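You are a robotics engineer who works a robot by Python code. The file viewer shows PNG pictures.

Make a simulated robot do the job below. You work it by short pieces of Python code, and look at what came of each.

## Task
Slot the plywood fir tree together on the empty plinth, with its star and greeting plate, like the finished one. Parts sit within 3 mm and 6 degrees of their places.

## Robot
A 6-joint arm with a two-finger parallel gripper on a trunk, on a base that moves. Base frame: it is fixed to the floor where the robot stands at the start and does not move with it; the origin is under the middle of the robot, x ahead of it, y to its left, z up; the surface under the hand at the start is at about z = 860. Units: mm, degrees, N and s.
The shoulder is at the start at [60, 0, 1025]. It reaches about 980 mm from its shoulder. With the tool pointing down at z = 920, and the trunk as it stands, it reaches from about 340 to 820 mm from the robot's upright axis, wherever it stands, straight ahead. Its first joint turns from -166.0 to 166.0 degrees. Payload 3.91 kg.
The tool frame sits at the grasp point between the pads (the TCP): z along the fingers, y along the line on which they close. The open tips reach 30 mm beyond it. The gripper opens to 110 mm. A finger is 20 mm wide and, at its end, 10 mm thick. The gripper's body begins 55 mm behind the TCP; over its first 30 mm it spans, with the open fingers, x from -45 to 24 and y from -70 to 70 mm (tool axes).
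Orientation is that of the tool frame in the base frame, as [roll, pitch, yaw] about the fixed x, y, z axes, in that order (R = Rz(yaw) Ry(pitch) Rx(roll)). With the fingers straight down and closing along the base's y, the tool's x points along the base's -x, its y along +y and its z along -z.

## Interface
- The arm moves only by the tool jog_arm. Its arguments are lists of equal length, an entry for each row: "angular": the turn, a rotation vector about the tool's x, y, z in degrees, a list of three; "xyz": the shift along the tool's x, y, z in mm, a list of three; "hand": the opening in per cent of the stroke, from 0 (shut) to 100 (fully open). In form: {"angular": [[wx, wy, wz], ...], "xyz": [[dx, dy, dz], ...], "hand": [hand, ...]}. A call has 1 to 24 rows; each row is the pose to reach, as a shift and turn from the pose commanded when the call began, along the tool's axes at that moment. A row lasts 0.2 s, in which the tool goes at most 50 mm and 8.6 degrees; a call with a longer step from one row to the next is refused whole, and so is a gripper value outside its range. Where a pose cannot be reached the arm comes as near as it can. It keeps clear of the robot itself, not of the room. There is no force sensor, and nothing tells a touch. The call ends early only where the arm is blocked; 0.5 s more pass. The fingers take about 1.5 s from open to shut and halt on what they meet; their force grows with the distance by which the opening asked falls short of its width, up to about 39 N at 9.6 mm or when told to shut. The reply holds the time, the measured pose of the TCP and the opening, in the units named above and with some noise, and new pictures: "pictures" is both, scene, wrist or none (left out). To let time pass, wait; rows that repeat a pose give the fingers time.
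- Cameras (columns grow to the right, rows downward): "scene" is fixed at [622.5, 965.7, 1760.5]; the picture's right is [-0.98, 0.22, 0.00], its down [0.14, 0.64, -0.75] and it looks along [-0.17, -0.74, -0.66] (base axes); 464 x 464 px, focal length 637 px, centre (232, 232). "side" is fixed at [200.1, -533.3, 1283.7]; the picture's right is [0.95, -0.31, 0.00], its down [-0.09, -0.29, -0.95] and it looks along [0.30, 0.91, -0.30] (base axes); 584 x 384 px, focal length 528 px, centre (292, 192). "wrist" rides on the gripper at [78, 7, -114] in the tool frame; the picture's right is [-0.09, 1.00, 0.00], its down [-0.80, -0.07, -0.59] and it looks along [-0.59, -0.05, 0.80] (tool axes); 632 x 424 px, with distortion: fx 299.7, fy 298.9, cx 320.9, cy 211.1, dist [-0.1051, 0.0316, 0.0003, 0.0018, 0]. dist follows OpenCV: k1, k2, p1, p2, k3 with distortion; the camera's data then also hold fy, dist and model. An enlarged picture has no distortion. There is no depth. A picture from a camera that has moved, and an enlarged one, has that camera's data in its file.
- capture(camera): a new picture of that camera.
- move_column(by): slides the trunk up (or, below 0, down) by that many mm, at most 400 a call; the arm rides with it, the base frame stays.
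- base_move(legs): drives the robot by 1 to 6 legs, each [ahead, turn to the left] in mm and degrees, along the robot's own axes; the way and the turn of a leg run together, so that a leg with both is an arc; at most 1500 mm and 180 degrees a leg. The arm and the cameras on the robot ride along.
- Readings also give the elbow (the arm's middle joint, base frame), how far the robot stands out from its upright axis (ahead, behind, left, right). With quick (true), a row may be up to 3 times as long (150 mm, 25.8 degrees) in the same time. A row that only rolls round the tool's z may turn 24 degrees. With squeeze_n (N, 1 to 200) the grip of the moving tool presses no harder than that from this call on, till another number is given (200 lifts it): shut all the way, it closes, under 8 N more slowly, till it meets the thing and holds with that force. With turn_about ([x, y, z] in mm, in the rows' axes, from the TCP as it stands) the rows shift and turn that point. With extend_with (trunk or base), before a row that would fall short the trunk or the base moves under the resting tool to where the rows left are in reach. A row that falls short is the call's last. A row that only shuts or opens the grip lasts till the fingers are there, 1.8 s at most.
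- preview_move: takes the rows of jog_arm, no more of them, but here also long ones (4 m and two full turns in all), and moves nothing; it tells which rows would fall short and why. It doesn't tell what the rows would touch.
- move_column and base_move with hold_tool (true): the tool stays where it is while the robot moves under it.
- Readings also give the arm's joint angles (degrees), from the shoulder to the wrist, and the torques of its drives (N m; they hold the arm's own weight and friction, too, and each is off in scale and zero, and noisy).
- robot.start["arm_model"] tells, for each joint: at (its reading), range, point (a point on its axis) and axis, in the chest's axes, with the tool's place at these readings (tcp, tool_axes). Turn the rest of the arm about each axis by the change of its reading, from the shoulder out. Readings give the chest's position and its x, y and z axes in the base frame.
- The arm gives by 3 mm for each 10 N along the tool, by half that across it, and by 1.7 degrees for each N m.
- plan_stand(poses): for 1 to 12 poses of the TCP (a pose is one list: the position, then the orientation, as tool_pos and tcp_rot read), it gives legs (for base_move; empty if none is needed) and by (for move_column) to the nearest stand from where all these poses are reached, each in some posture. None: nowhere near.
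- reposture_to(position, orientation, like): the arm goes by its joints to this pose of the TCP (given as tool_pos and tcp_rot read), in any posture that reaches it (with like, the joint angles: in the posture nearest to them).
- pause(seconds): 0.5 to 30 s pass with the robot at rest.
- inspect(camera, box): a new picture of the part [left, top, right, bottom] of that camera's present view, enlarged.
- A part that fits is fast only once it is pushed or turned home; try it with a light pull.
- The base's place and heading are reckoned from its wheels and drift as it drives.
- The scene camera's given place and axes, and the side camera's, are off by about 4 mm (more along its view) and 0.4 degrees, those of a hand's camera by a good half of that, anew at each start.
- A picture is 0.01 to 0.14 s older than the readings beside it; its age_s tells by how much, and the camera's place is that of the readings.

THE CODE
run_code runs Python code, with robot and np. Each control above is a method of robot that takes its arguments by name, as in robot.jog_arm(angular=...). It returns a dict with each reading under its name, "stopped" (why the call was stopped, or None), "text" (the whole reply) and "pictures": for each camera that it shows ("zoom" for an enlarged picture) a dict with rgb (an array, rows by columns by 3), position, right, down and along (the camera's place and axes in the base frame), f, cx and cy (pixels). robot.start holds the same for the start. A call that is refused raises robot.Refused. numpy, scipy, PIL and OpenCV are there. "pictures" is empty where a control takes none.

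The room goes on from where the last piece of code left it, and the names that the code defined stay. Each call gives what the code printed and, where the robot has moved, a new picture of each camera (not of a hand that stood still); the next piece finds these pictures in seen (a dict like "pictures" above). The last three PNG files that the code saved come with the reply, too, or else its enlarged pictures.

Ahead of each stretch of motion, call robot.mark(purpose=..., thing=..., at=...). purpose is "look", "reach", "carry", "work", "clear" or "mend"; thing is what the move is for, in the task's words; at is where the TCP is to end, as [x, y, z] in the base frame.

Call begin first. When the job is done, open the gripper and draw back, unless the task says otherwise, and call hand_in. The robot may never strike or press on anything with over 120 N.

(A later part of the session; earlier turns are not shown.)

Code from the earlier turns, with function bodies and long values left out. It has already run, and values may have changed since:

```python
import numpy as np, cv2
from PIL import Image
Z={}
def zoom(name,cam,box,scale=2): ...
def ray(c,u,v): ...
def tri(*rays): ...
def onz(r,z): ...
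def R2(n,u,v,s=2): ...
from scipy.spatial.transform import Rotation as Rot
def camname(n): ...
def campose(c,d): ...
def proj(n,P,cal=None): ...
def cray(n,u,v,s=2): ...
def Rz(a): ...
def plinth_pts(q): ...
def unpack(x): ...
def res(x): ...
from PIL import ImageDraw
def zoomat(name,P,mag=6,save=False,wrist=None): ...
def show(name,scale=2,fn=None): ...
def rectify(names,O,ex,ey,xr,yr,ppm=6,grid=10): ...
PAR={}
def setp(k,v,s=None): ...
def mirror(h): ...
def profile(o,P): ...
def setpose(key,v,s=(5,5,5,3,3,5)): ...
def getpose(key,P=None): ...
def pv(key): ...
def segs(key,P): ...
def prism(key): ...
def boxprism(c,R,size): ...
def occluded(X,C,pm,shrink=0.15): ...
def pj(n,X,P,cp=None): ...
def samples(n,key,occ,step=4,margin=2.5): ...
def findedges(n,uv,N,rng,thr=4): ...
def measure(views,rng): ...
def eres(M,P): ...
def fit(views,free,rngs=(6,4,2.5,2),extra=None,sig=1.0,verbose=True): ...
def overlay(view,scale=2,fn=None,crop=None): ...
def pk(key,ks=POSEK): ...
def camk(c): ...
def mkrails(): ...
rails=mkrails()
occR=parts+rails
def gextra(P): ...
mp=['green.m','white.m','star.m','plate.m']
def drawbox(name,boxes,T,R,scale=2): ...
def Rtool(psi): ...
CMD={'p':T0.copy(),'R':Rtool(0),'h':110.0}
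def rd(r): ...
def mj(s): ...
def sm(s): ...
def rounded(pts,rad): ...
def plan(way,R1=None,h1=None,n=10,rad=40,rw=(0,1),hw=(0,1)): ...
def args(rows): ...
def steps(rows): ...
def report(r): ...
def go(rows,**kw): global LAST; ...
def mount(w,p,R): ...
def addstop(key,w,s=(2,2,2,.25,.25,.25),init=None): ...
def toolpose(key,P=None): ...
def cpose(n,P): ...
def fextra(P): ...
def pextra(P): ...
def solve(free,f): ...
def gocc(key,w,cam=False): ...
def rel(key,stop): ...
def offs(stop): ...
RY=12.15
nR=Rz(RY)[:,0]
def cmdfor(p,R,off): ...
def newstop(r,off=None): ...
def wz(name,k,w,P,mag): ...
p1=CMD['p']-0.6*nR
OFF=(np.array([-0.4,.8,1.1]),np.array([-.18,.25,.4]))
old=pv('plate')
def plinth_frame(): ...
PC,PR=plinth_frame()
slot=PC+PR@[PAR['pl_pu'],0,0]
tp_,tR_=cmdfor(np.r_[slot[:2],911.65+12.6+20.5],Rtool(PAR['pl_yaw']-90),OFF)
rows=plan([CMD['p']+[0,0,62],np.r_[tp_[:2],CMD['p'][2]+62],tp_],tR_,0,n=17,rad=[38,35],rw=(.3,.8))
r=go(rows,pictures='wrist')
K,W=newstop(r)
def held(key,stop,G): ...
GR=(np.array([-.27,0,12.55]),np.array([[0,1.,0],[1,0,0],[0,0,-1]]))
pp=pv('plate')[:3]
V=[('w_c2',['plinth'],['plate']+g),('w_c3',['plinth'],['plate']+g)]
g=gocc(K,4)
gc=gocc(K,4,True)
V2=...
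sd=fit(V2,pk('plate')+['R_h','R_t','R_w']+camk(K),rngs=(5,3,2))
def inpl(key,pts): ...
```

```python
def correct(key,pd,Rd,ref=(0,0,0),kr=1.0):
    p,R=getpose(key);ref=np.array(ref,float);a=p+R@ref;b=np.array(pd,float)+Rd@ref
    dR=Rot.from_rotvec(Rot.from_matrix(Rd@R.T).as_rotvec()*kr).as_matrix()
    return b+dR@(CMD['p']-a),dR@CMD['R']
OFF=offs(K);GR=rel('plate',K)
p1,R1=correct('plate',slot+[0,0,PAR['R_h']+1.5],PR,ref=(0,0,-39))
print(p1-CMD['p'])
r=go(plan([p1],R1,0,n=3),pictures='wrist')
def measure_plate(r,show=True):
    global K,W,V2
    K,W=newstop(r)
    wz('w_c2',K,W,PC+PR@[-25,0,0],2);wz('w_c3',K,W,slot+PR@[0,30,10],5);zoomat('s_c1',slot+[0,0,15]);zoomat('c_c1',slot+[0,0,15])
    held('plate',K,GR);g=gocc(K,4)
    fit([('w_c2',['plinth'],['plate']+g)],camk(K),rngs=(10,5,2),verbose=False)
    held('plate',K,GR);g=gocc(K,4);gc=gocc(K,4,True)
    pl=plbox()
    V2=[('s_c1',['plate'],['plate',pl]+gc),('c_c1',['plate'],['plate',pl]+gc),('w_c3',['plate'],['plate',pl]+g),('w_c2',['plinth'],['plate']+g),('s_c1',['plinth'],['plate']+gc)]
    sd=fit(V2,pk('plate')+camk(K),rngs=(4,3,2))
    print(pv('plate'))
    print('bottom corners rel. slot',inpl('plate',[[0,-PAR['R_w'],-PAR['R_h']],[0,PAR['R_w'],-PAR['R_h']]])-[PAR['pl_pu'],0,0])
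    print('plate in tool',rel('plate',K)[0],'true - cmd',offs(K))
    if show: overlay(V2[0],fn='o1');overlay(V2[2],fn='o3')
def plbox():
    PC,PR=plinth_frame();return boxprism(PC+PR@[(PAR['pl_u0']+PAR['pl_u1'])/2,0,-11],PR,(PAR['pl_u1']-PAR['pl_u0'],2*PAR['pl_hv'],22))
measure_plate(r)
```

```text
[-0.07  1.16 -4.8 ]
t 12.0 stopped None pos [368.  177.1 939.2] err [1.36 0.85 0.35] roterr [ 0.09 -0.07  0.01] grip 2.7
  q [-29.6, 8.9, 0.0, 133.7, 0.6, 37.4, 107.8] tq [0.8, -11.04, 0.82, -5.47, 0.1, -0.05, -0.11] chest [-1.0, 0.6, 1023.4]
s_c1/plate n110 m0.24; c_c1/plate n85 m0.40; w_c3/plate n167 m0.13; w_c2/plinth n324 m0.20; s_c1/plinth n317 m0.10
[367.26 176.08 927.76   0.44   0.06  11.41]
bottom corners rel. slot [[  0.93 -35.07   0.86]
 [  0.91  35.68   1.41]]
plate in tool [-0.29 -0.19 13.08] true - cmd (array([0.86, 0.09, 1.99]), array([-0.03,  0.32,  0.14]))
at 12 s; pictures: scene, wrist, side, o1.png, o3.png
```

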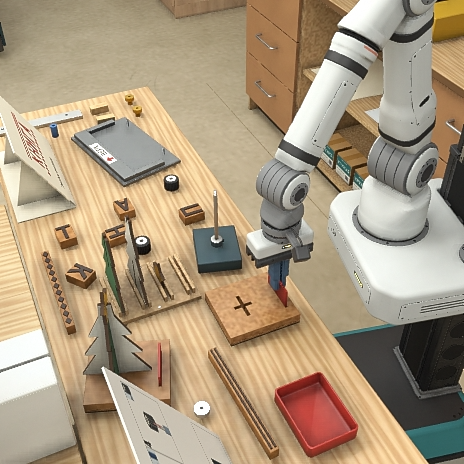

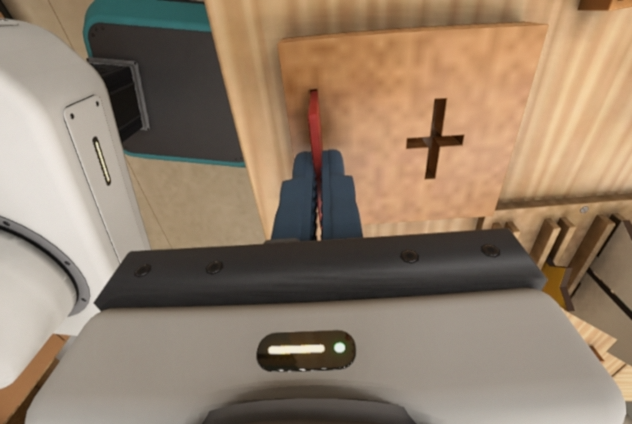

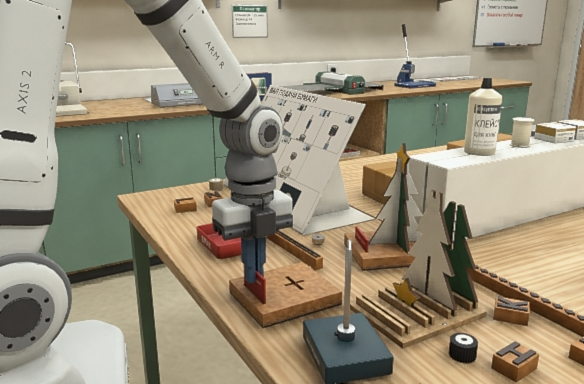

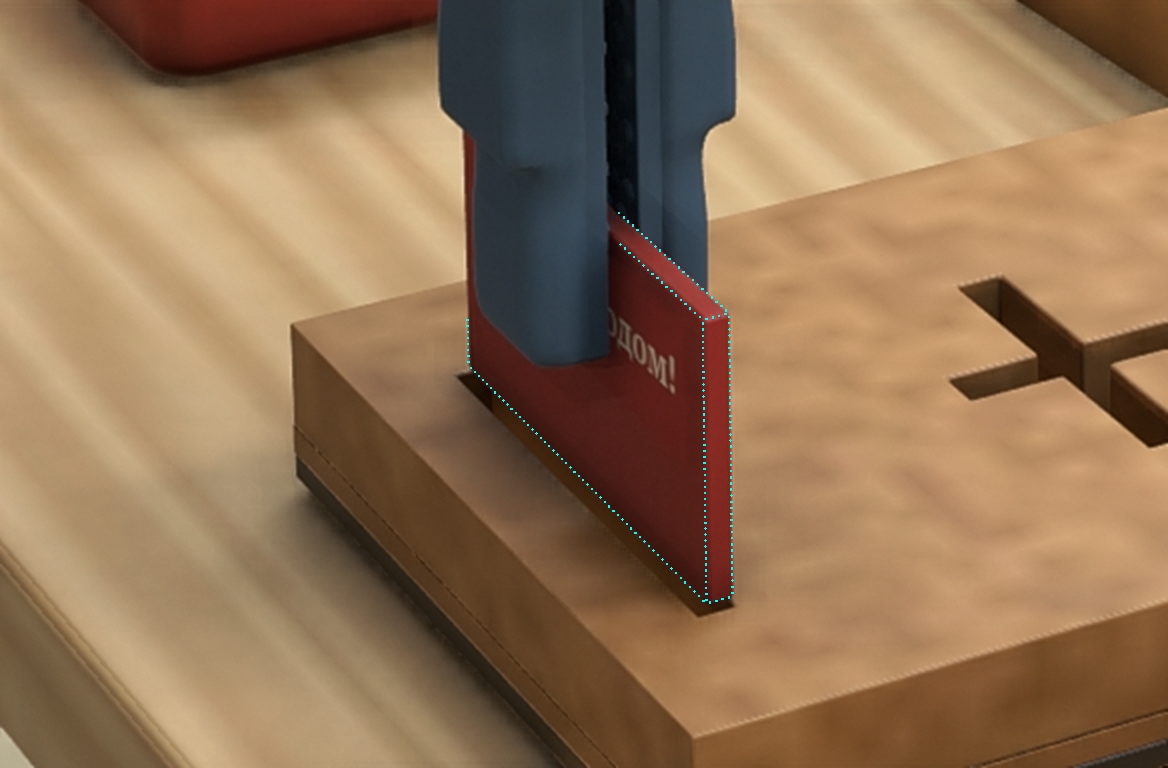

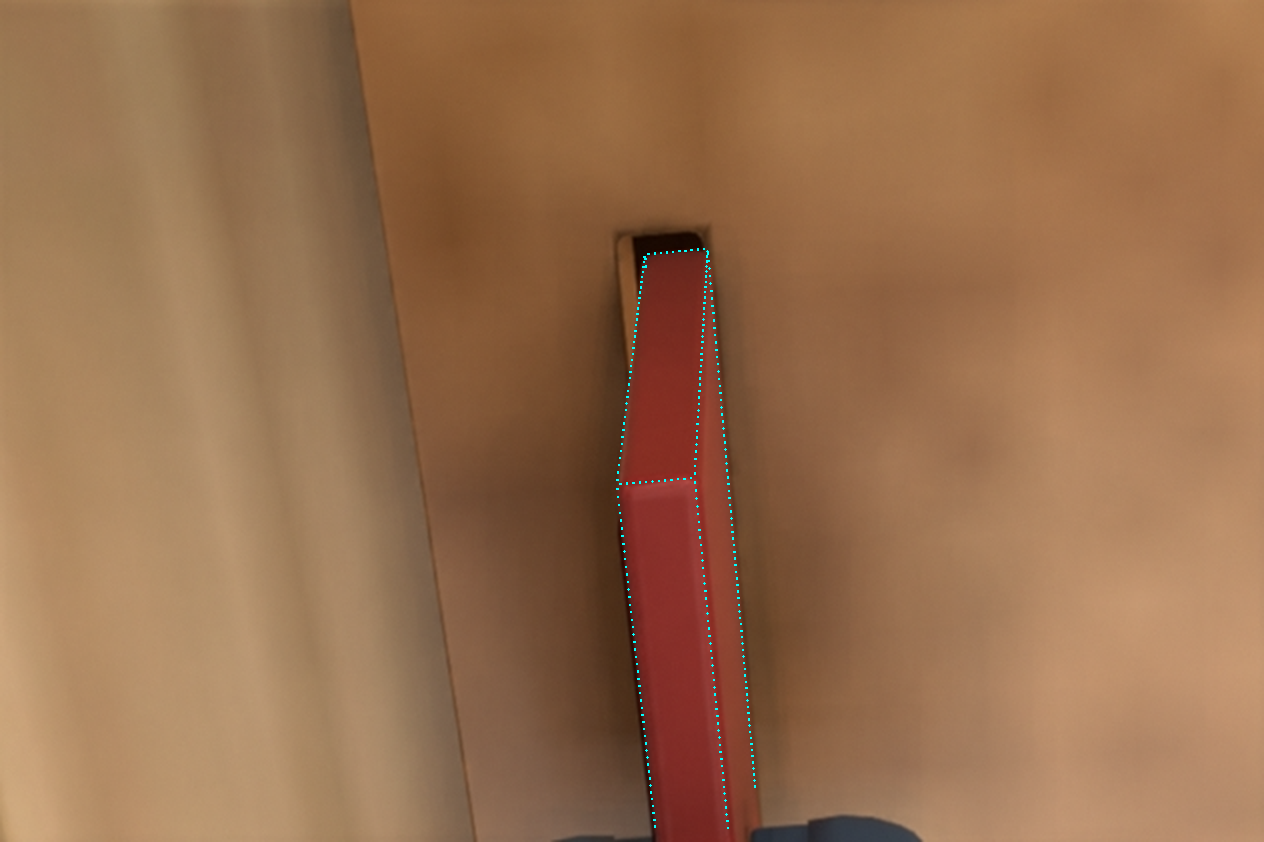

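```python
OFF=offs(K);GR=rel('plate',K)
d=PR@[-0.85,-0.2,0]
p0=CMD['p'].copy()
rows=[(p0+d*.7,CMD['R'],0),(p0+d+[0,0,-.5],CMD['R'],0),(p0+d+[0,0,-2],CMD['R'],0),(p0+d+[0,0,-4],CMD['R'],0)]
r=go(rows,pictures='wrist')
measure_plate(r)
```

```text
t 13.0 stopped None pos [365.4 176.9 933.9] err [-0.45  1.02 -0.95] roterr [-0.01 -0.09  0.01] grip 2.7
  q [-29.7, 9.3, 0.0, 134.1, 0.5, 36.5, 107.9] tq [0.8, -11.42, 0.93, -5.23, 0.15, 0.02, -0.03] chest [-1.0, 0.6, 1023.4]
s_c1/plate n96 m0.22; c_c1/plate n53 m0.21; w_c3/plate n113 m0.13; w_c2/plinth n274 m0.16; s_c1/plinth n318 m0.10
[365.75 175.36 923.19  -0.52   0.2   11.31]
bottom corners rel. slot [[ -0.84 -36.14  -3.11]
 [ -0.75  34.62  -3.75]]
plate in tool [-0.28 -0.24 12.53] true - cmd (array([ 0.12, -0.23,  0.87]), array([-0.15,  0.04,  0.14]))
at 13 s; pictures: scene, wrist, side, o1.png, o3.png
```

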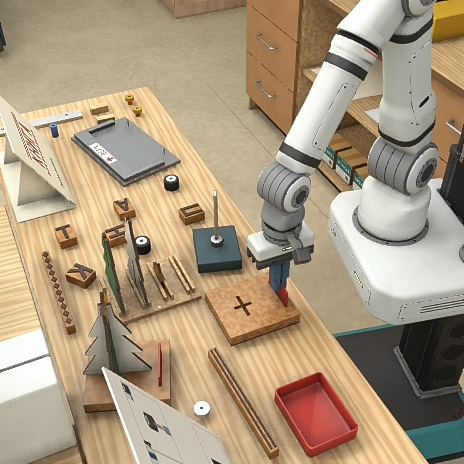

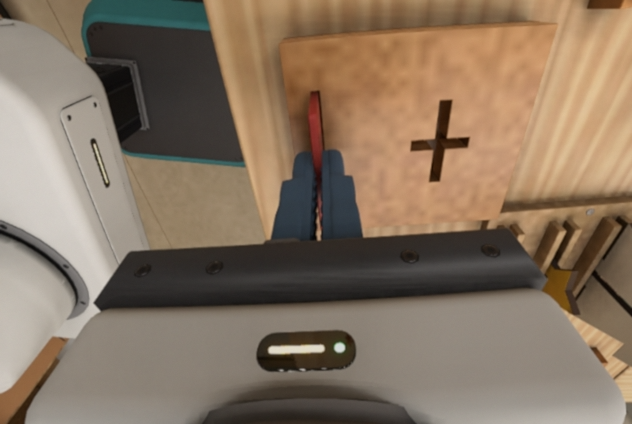

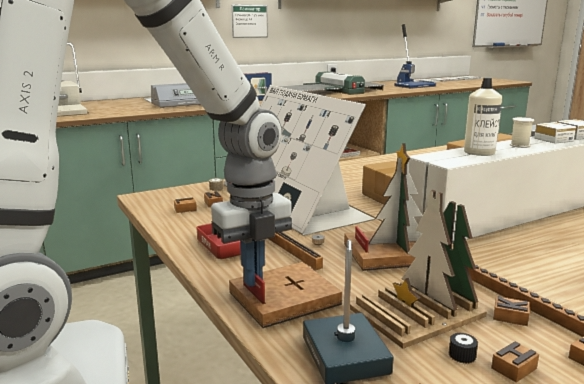

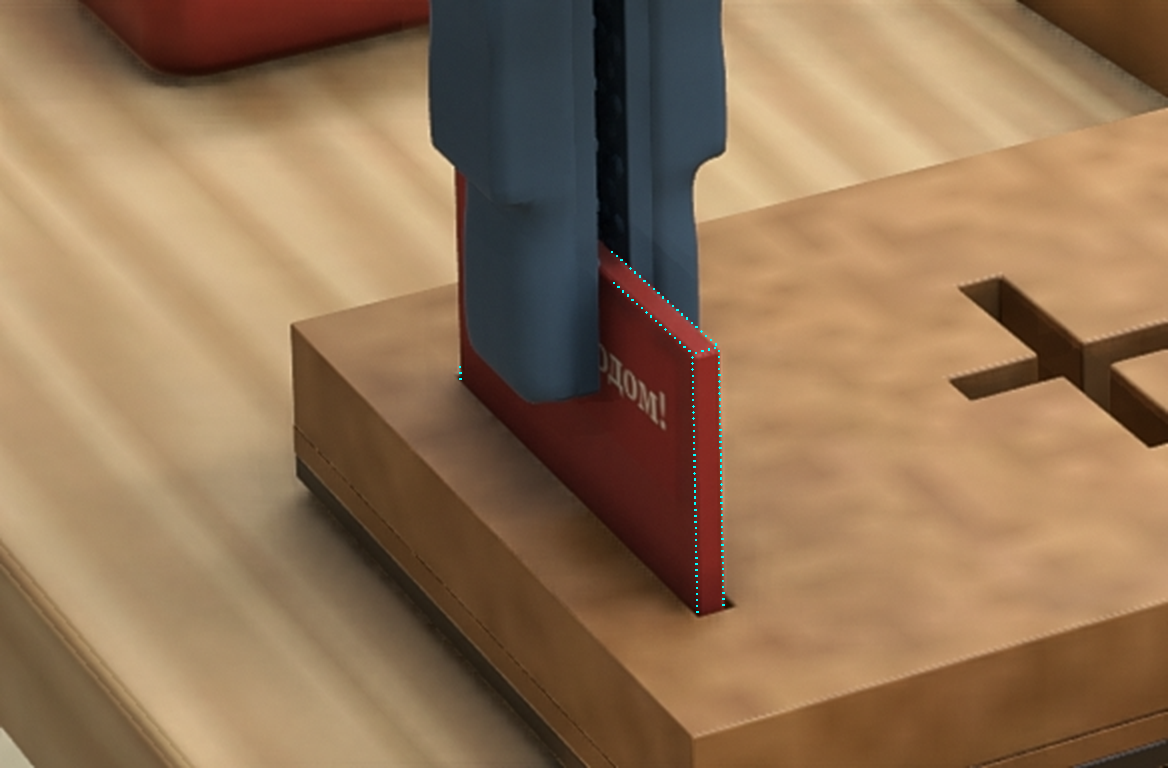

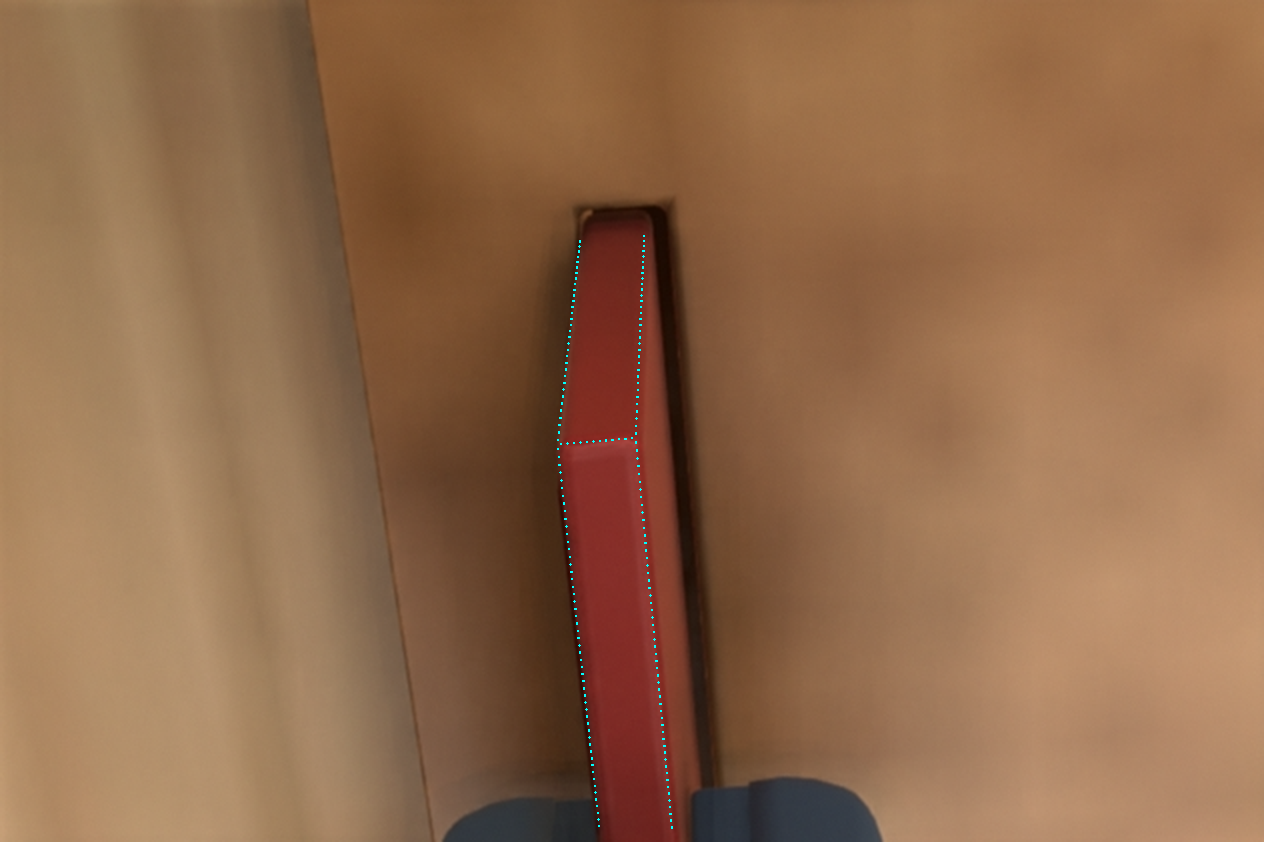

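```python
OFF=offs(K)
robot.mark(purpose='work',thing='greeting plate',at=(CMD['p']+[0,0,-12.5]).tolist())
d=PR@[0.5,0.4,0]
r=go(plan([CMD['p']+d+[0,0,-4],CMD['p']+d+[0,0,-12.6]],None,0,n=5,rad=2),pictures='wrist')
measure_plate(r)
```

```text
t 14.2 stopped None pos [366.2 175.8 922.8] err [-0.06 -0.57  0.55] roterr [-0.13 -0.01 -0.09] grip 2.7
  q [-29.8, 10.9, 0.0, 134.6, 0.4, 34.6, 108.1] tq [0.68, -11.19, 0.86, -4.76, 0.15, -0.02, -0.13] chest [-1.1, 0.6, 1023.5]
s_c1/plate n70 m0.18; c_c1/plate n47 m0.29; w_c3/plate n116 m0.19; w_c2/plinth n257 m0.20; s_c1/plinth n292 m0.11
[366.06 176.27 911.71  -0.3   -0.05  11.28]
bottom corners rel. slot [[ -0.21 -35.15 -14.73]
 [ -0.08  35.6  -15.11]]
plate in tool [-0.14 -0.23 12.19] true - cmd (array([0.01, 0.04, 1.65]), array([-0.16, -0.09,  0.16]))
at 14 s; pictures: scene, wrist, side, o1.png, o3.png
```

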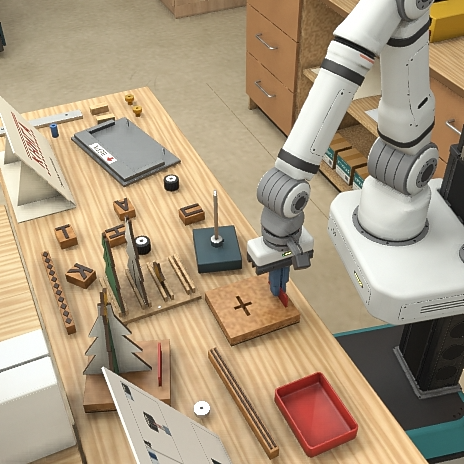

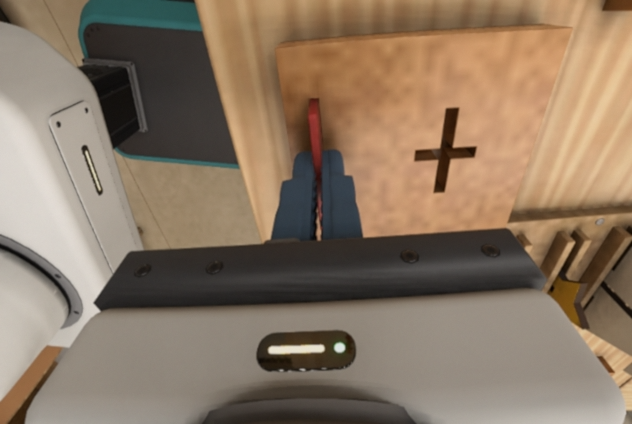

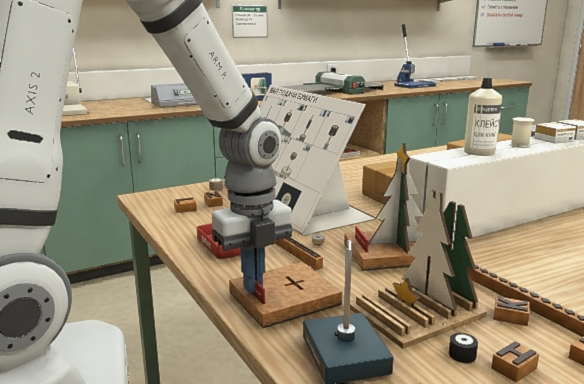

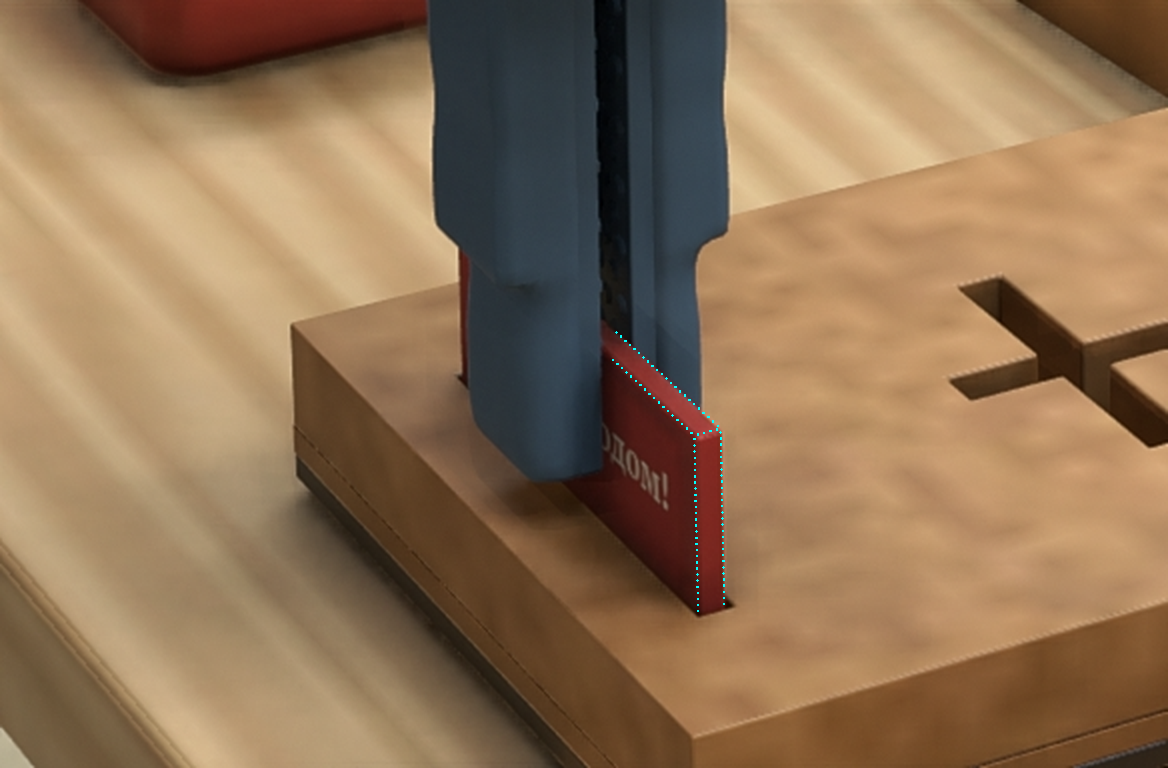

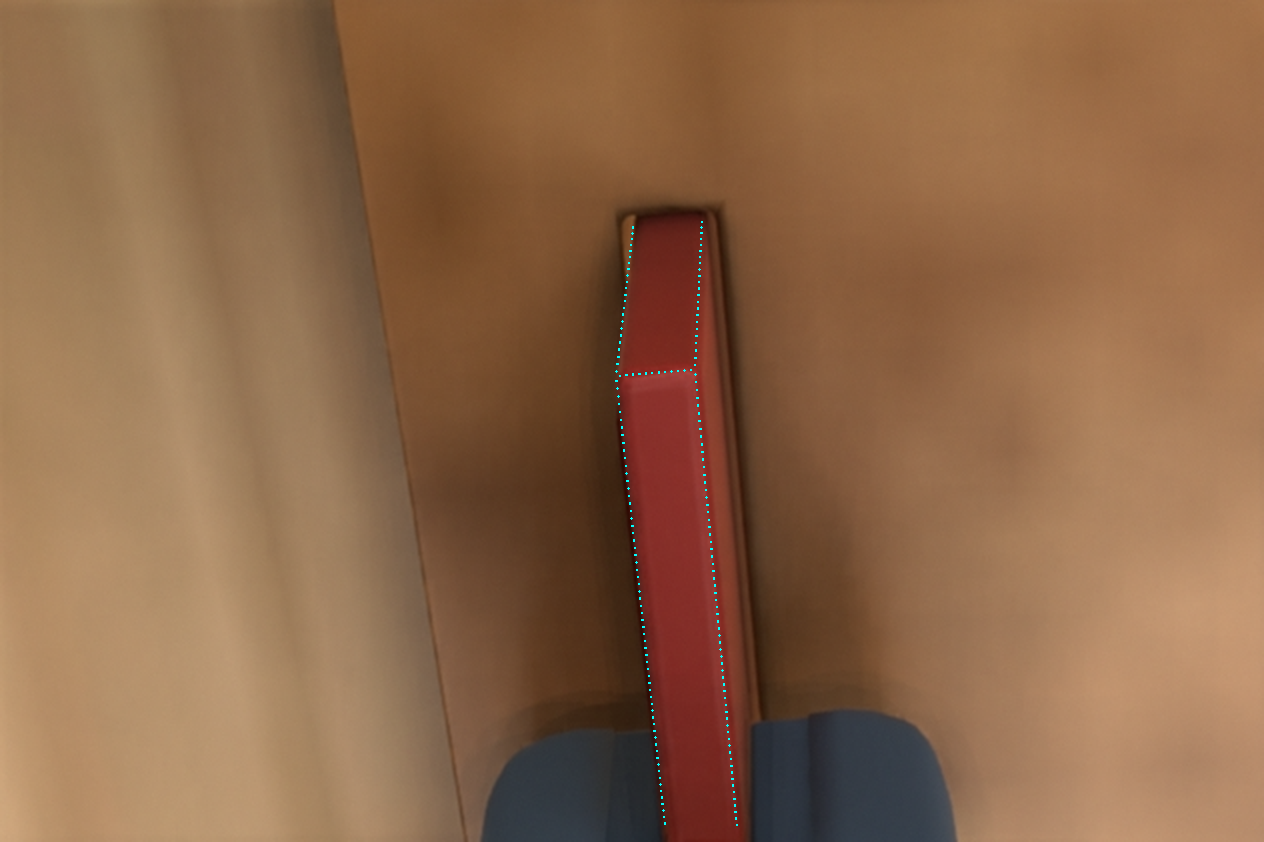

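```python
from scipy.spatial import cKDTree
from matplotlib.path import Path as _P
```

```text
Traceback (most recent call last):
  File "code26", line 3, in <module>
    from matplotlib.path import Path as _P
ModuleNotFoundError: No module named 'matplotlib'
at 14 s; pictures: none, as the robot has not moved
```

```python
from scipy.spatial import cKDTree
def cloud(pm,st=2.):
    pr,t,p,R=pm;E=[]
    for a,b in zip(pr,np.roll(pr,-1,0)):
        m=max(1,int(np.linalg.norm(b-a)/st));E+=[a+(b-a)*i/m for i in range(m)]
    E=np.array(E);xs=np.linspace(-t/2,t/2,max(2,int(t/st)+1))
    Q=[np.c_[np.full(len(E),x_),E] for x_ in xs]
    G=[(a,b) for a in np.arange(pr[:,0].min(),pr[:,0].max(),st) for b in np.arange(pr[:,1].min(),pr[:,1].max(),st) if cv2.pointPolygonTest(pr.astype(np.float32),(float(a),float(b)),False)>0]
    if G: Q+=[np.c_[np.full(len(G),x_),np.array(G)] for x_ in(-t/2,t/2)]
    return np.concatenate(Q)@R.T+p
def gcloud(w):
    B=[(-10,10,w/2,w/2+10,12,30),(-11,11,w/2,w/2+16,-55,14),(-10,10,-w/2-10,-w/2,12,30),(-11,11,-w/2-16,-w/2,-55,14),(-24,24,-60,60,-105,-55),(-45,-20,-25,25,-100,-57),(62,108,-12,26,-145,-102),(-45,45,-45,45,-250,-100)]
    return np.concatenate([cloud(boxprism([(a+b)/2,(c+d)/2,(e+f)/2],np.eye(3),(b-a,d-c,f-e)),3) for a,b,c,d,e,f in B])
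spindle=boxprism([450,20,950],np.eye(3),(9,9,160))
mo=np.array([2.2,0.3,-1.7])
modelp=[(a,b,c+mo,d) for a,b,c,d in map(prism,mp)]
def clearance(rows,obst,heldpts=None):
    out={}
    for nm,pms in obst.items():
        T=cKDTree(np.concatenate([cloud(p) for p in pms]));ds=[]
        prev=(CMD['p'],CMD['R'],CMD['h'])
        for row in rows:
            dd=[]
            for f in(.5,1):
                p=prev[0]+(row[0]-prev[0])*f+OFF[0];G=gcloud_c(max(row[2],4))
                if heldpts is not None: G=np.r_[G,heldpts]
                dd.append(T.query(G@row[1].T+p,distance_upper_bound=99)[0].min())
            ds.append(min(99,min(dd)));prev=row
        print(nm,np.round(ds).astype(int))
_gc={}
def gcloud_c(w):
    w=int(round(w))
    if w not in _gc:_gc[w]=gcloud(w)
    return _gc[w]
OFF=(np.array([-0.6,.8,1.0]),np.array([-.18,.15,.3]))
pg=pv('green')[:3];GZ=PAR['T_z6']+2
tp_,tR_=cmdfor(pg+[0,0,GZ+40],Rtool(RY-90),OFF)
rowsB=plan([CMD['p']+[0,0,70],np.r_[(tp_-nR*130)[:2]+[0,45],1125],np.r_[tp_[:2],1125],tp_],tR_,22,n=19,rad=[45,70,40],hw=(0,.01),rw=(.2,.8))
print(steps(rowsB))
clearance(rowsB,{'white':[prism('white')],'green':[prism('green')],'plate':[prism('plate')],'spindle':[spindle],'model':modelp})
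```

```text
(np.float64(35.7143842853586), np.float64(0.07388627299601615))
white [99 99 99 99 99 99 99 99 99 91 67 48 43 43 36 25 21 16 15]
green [99 99 99 99 99 99 99 99 99 99 99 95 78 70 61 43 27 18 14]
plate [ 9  9 10 24 45 67 89 99 99 99 99 99 99 99 99 99 99 99 99]
spindle [99 99 99 99 99 99 99 99 99 99 99 99 99 99 99 99 99 99 99]
model [99 99 99 99 99 99 99 99 99 99 99 99 99 99 99 99 99 99 99]
at 14 s; pictures: none, as the robot has not moved
```

```python
robot.mark(purpose='clear',thing='greeting plate',at=CMD['p'].tolist())
r=go([(CMD['p'],CMD['R'],22)])
assert r['grip_width']>15
robot.mark(purpose='reach',thing='green tree panel',at=(tp_-[0,0,40]).tolist())
r=go(rowsB,pictures='wrist')
K,W=newstop(r);g=gocc(K,22)
rk=['green','white','star'];occ2=rk+rails
V=[(wz('w_d1',K,W,pg+[0,10,100],3),rk,occ2+g),(wz('w_d2',K,W,pv('white')[:3]+[0,10,90],2),rk,occ2+g)]
sd=fit(V,camk(K),rngs=(14,8,4,2))
print('green in tool',rel('green',K));print('top',rel('green',K)[0]+rel('green',K)[1]@[0,0,125]);print('true - cmd',offs(K))
overlay(V[0],fn='o1');overlay(V[1],fn='o2')
```

```text
t 14.9 stopped None pos [367.6 175.5 920.5] err [ 1.34 -0.87 -1.75] roterr [-0.11 -0.11  0.01] grip 21.8
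  q [-29.7, 11.1, 0.0, 134.5, 0.4, 34.4, 108.0] tq [1.01, -12.36, 0.85, -5.12, 0.13, -0.03, -0.06] chest [-1.0, 0.6, 1023.4]
t 19.0 stopped None pos [ 666.9  102.  1066.2] err [ 2.46  0.52 -1.75] roterr [-0.02 -0.12 -0.05] grip 21.8
  q [-9.5, 32.7, 0.0, 73.9, 0.2, 73.2, 87.6] tq [1.38, -22.19, 0.85, -8.14, 0.13, -0.02, -0.11] chest [-0.9, 0.5, 1023.4]
w_d1/green n272 m0.80; w_d1/white n410 m0.44; w_d1/star n111 m0.33; w_d2/green n216 m1.21; w_d2/white n295 m0.30; w_d2/star n61 m0.30
green in tool (array([  0.82,   1.07, 176.92]), array([[ 0.01,  1.  ,  0.  ],
       [ 1.  , -0.01,  0.01],
       [ 0.01,  0.  , -1.  ]]))
top [ 1.15  1.75 51.93]
true - cmd (array([-2.36, -0.88, -2.98]), array([ 0.03, -0.13, -0.09]))
at 19 s; pictures: scene, wrist, side, o1.png, o2.png
```

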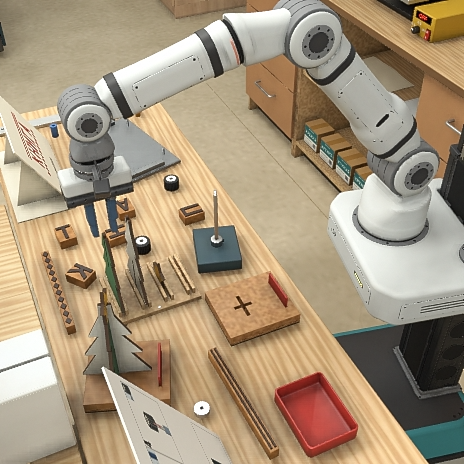

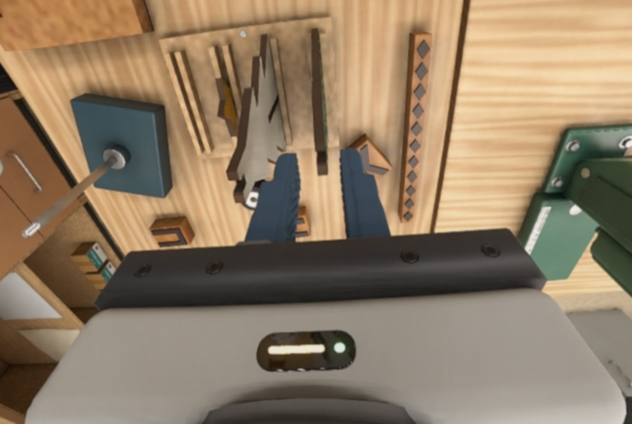

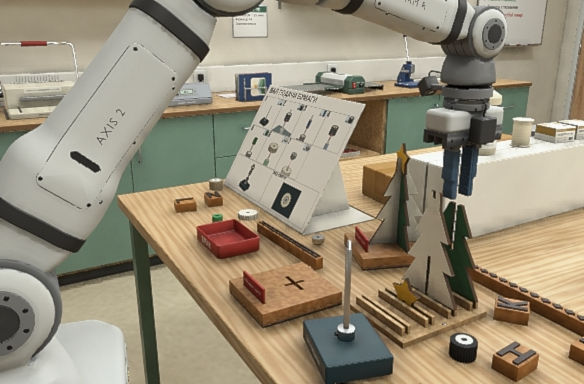

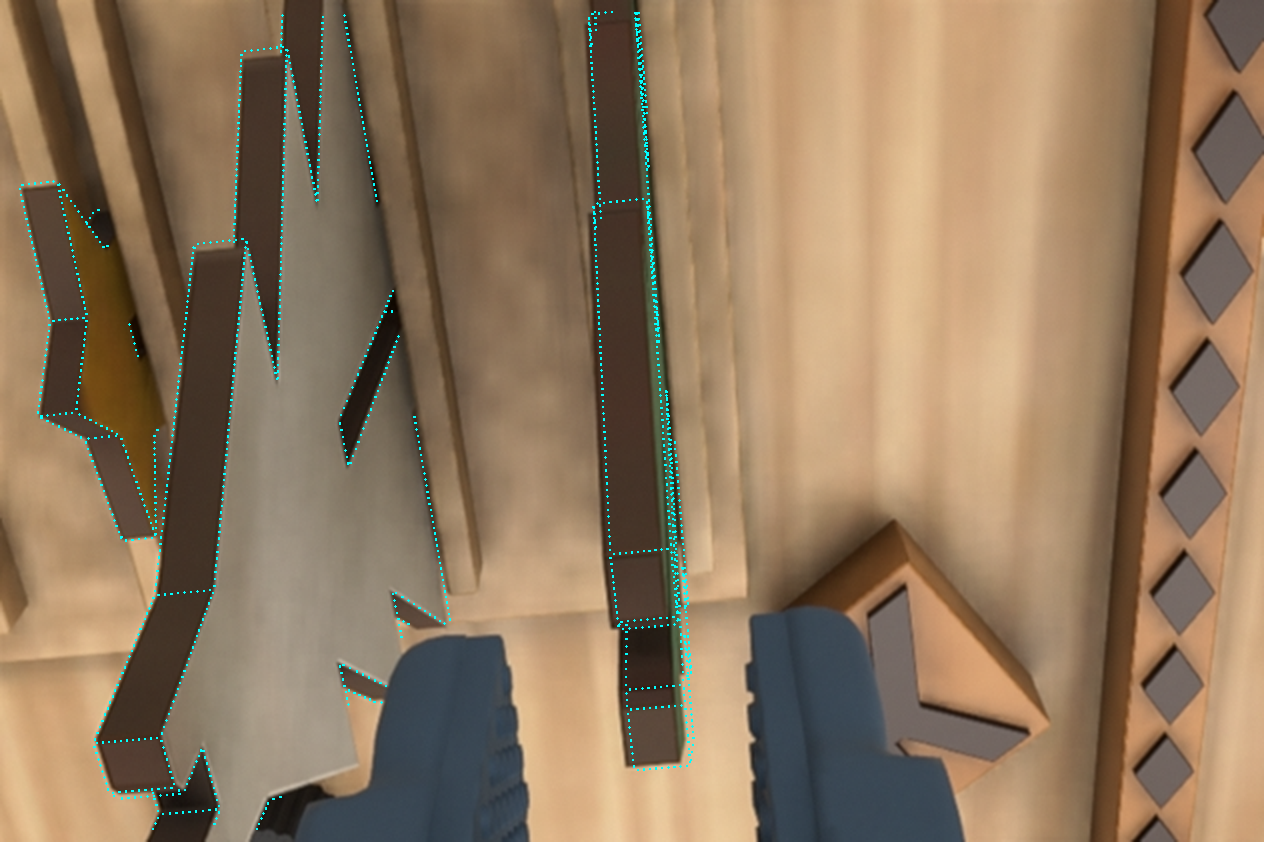

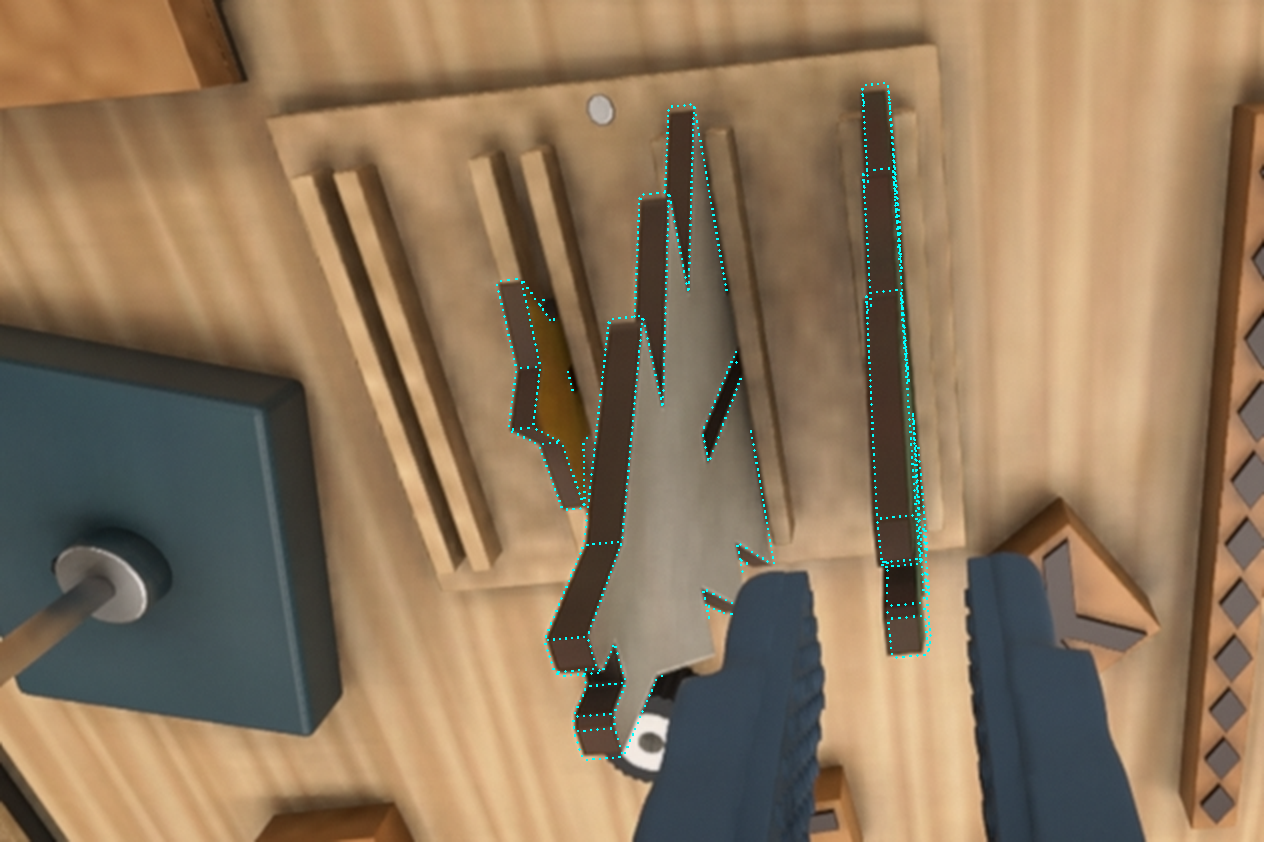

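```python
s=solve(camk(K),lambda P:np.concatenate([(pj(n_,getpose(k,P)[0]+getpose(k,P)[1]@o,P)[0]-np.array(uv)/2)/.5 for n_,k,o,uv in [
('w_d1','green',[0,-11.95,138.89],(653,764)),('w_d1','green',[0,33.82,94.19],(620,206)),('w_d1','white',[0,33.82,94.19],(218,250)),('w_d1','white',[0,46.61,49.71],(262,56)),('w_d1','star',[0,28.25,16.27],(40,186)),('w_d1','white',[0,9.83,164.68],(129,741)),('w_d2','green',[0,57.55,0],(876,89)),('w_d2','white',[0,57.55,0],(681,109)),('w_d2','white',[0,-9.83,164.68],(601,754))]]))
print(s.fun, offs(K))
g=gocc(K,22)
V=[('w_d1',rk,occ2+g),('w_d2',rk,occ2+g)]
sd=fit(V,camk(K),rngs=(4,3,2,2))
print('green in tool',rel('green',K));print('top',rel('green',K)[0]+rel('green',K)[1]@[0,0,125]);print('true - cmd',offs(K))
overlay(V[0],fn='o1')
def fingerov(name,K,w,fn):
    im=Image.fromarray(Z[name]['rgb']);im=im.resize((im.width*2,im.height*2),Image.LANCZOS);d=ImageDraw.Draw(im);p,R=toolpose(K)
    for sx in(1,-1):
        for sy in(1,-1):
            u,v=pj(name,p+R@[sx*PAR['F_x'],sy*(w/2+PAR['F_y']),PAR['F_z']],PAR)[0]*2;d.ellipse([u-2,v-2,u+2,v+2],fill=(255,0,0))
    im.save(fn+'.png')
zoomat('s_d1',pg+[0,0,145]);zoomat('c_d1',pg+[0,0,145]);fingerov('s_d1',K,22,'o2');fingerov('c_d1',K,22,'o3')
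```

```text
[ 2.13  2.65 -5.28  1.44  2.09 -3.27  2.03 -0.91  0.58  0.36 -1.38 -1.54 -2.73 -0.49  0.46  0.62  2.17  1.89 -0.88  0.15  0.42 -0.62 -0.13  0.09] (array([-1.7 ,  0.49, -0.52]), array([-0.1 , -0.08, -0.06]))
w_d1/green n385 m0.22; w_d1/white n401 m0.14; w_d1/star n110 m0.18; w_d2/green n234 m0.31; w_d2/white n288 m0.16; w_d2/star n63 m0.17
green in tool (array([ -0.53,   0.06, 180.01]), array([[ 0.  ,  1.  ,  0.  ],
       [ 1.  , -0.  ,  0.01],
       [ 0.01,  0.  , -1.  ]]))
top [-0.31  0.69 55.01]
true - cmd (array([-1.63,  0.8 ,  0.12]), array([-0.02, -0.12,  0.14]))
at 19 s; pictures: o1.png, o2.png, o3.png
```

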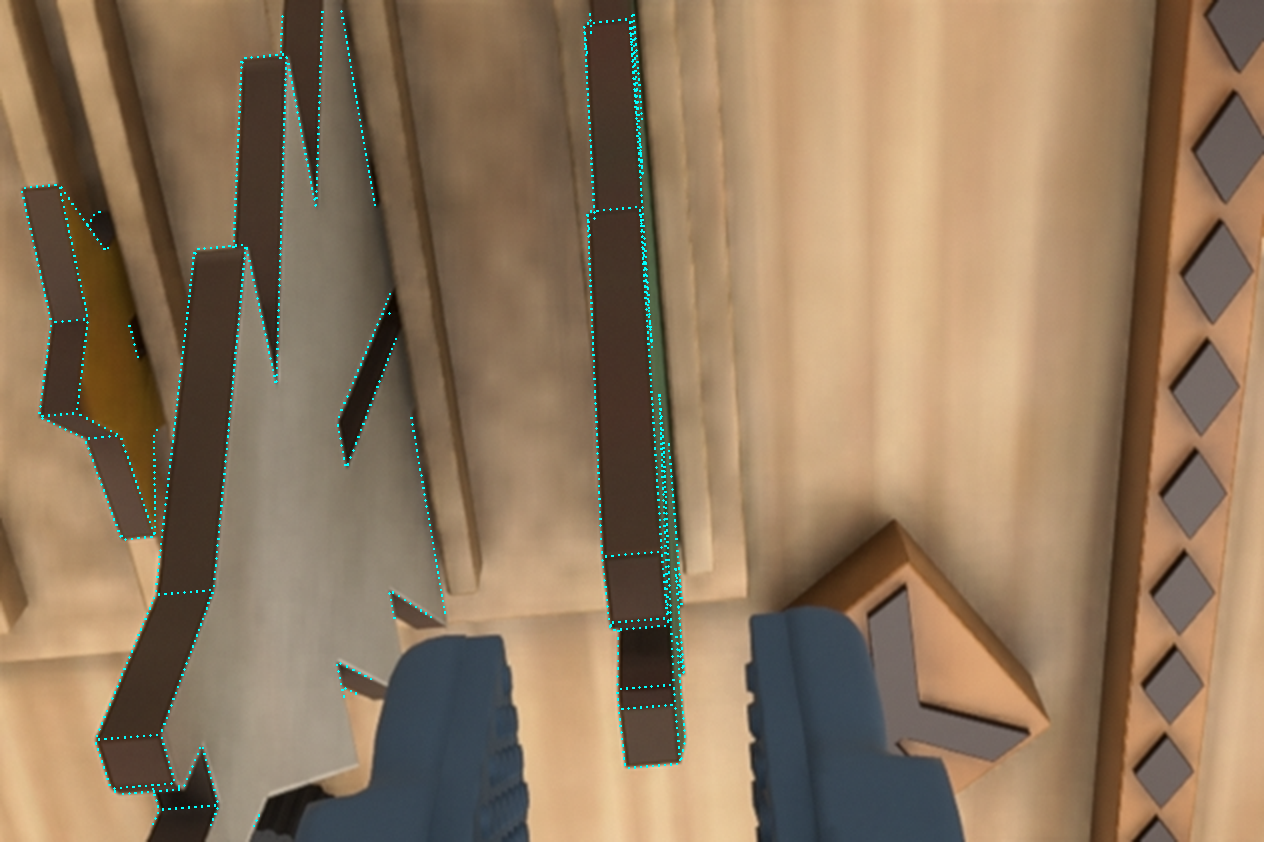

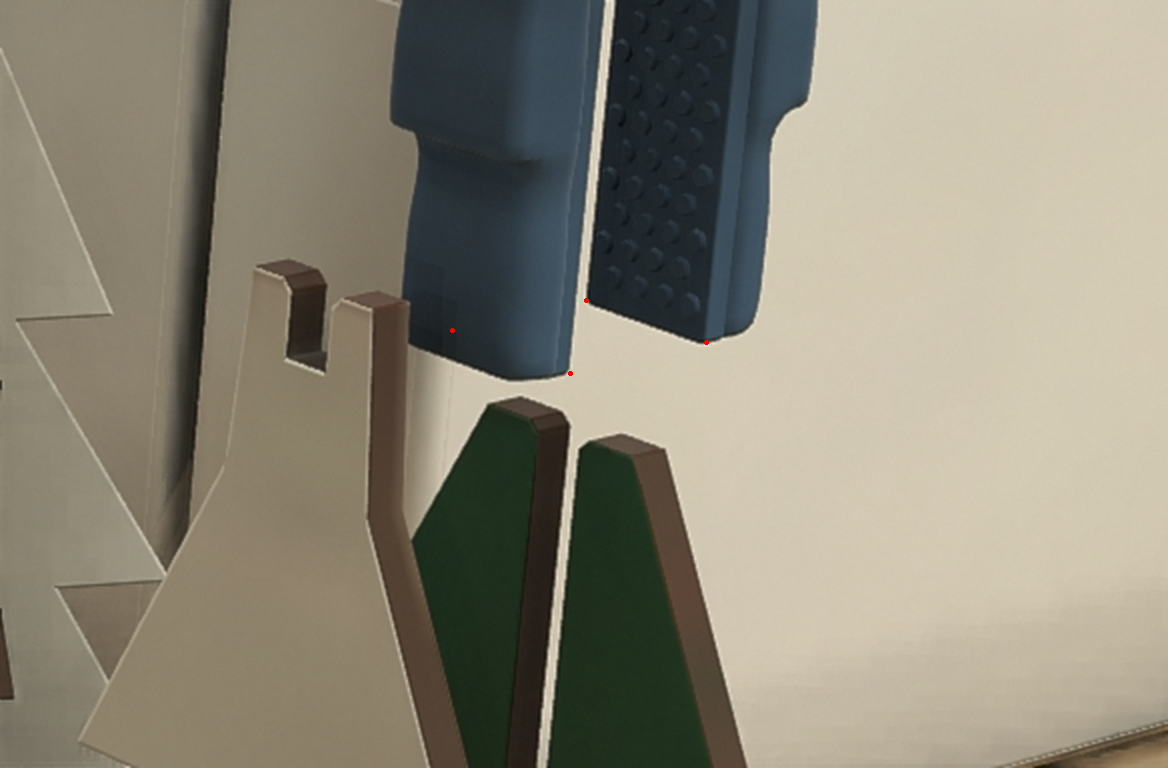

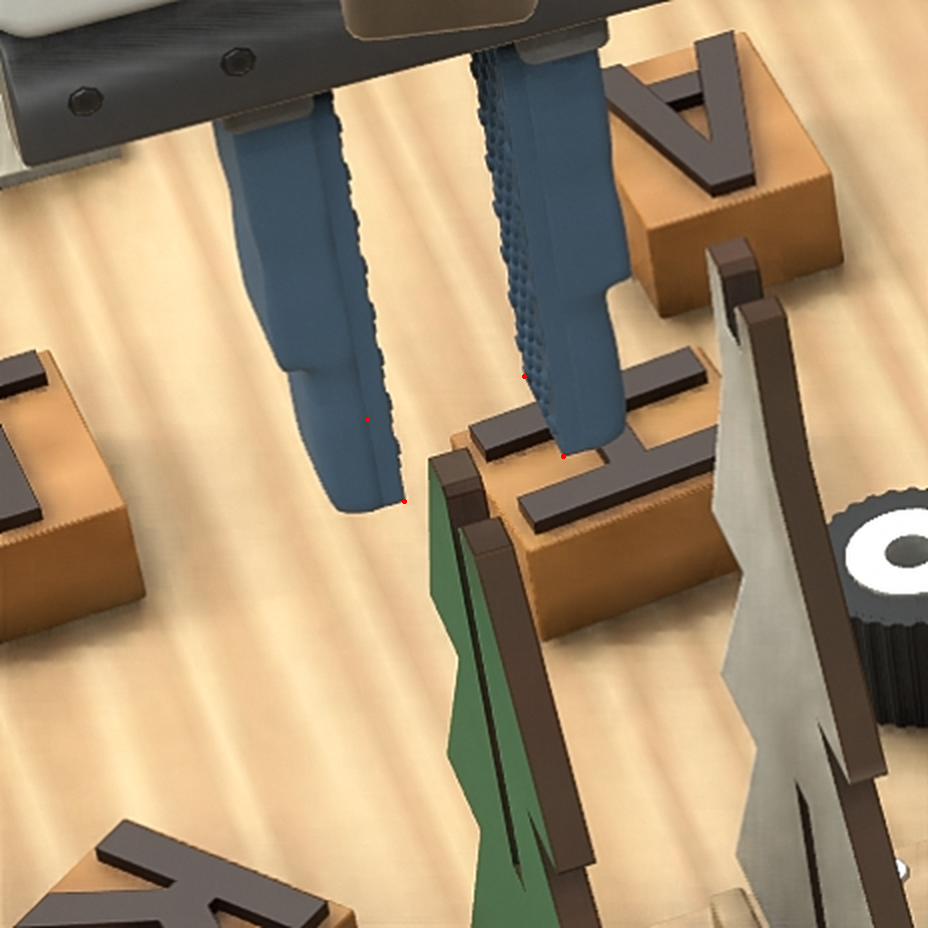

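```python
OFF=offs(K)
tp_,tR_=cmdfor(pg+[0,0,GZ],Rtool(RY-90),(OFF[0]+[.3,0,0],OFF[1]))
robot.mark(purpose='reach',thing='green tree panel',at=tp_.tolist())
rows=plan([np.r_[tp_[:2],CMD['p'][2]-12],tp_],tR_,18,n=5,rad=8)
rows+=[(tp_,tR_,8),(tp_,tR_,0),(tp_,tR_,0)]
r=go(rows,pictures='wrist')
K,W=newstop(r);g=gocc(K,5)
def bestfit(V,free,starts,rngs=(5,3,2,2)):
    base={k:PAR[k] for k in free};best=None
    for st in starts:
        PAR.update(base)
        for k,v in st.items(): PAR[k]+=v
        fit(V,free,rngs=rngs,verbose=False)
        M=measure(V,2);rr=np.concatenate(eres(M,PAR));sc=np.exp(-(rr/.4)**2).sum()
        if best is None or sc>best[0]: best=(sc,{k:PAR[k] for k in free},len(rr))
    PAR.update(best[1]);print('score',round(best[0]),'of',best[2])
def st3(K,d=1.5): return [{}]+[{f'{K}{i}':s*d} for i in range(3) for s in(1,-1)]
V=[(wz('w_d2',K,W,pv('white')[:3]+[0,10,90],2),['white','star'],occ2+g)]
bestfit(V,camk(K),st3(K))
print('true - cmd',offs(K))
zoomat('s_d1',pg+[0,0,95]);zoomat('s_d2',pg+[0,-30,30]);zoomat('c_d1',pg+[0,0,95]);zoomat('c_d2',pg+[0,0,30])
gc=gocc(K,5,True);g=gocc(K,5)
V2=[(k,['green'],occ2+gc+modelp) for k in('s_d1','s_d2','c_d1','c_d2')]
old=pv('green');setpose('green',old)
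fit(V2,pk('green'),rngs=(5,3,2));print(old,pv('green'))
print('green in tool',rel('green',K)[0],np.degrees(Rot.from_matrix(rel('green',K)[1]@np.array([[0,1.,0],[1,0,0],[0,0,-1]])).as_rotvec()))
overlay(V[0],fn='o1');overlay(V2[0],fn='o2')
```

```text
t 21.4 stopped None pos [ 666.1  101.6 1027.6] err [ 0.92  0.13 -1.24] roterr [ 0.12 -0.3  -0.21] grip 5.7
  q [-9.5, 34.2, 0.0, 77.4, 0.2, 68.2, 87.5] tq [1.09, -22.61, 0.8, -7.96, 0.14, -0.05, -0.08] chest [-0.9, 0.6, 1023.4]
score 326 of 441
true - cmd (array([-1.66,  0.8 ,  0.72]), array([ 0.14, -0.3 ,  0.01]))
s_d1/green n295 m0.35; s_d2/green n219 m0.35; c_d1/green n294 m0.13; c_d2/green n355 m0.12
[663.84 102.28 888.07  -0.    -0.01  12.14] [664.23 101.85 888.34  -0.29  -0.25  11.98]
green in tool [ -0.87   0.1  141.22] [-0.04 -0.41  0.03]
at 21 s; pictures: scene, wrist, side, o1.png, o2.png
```

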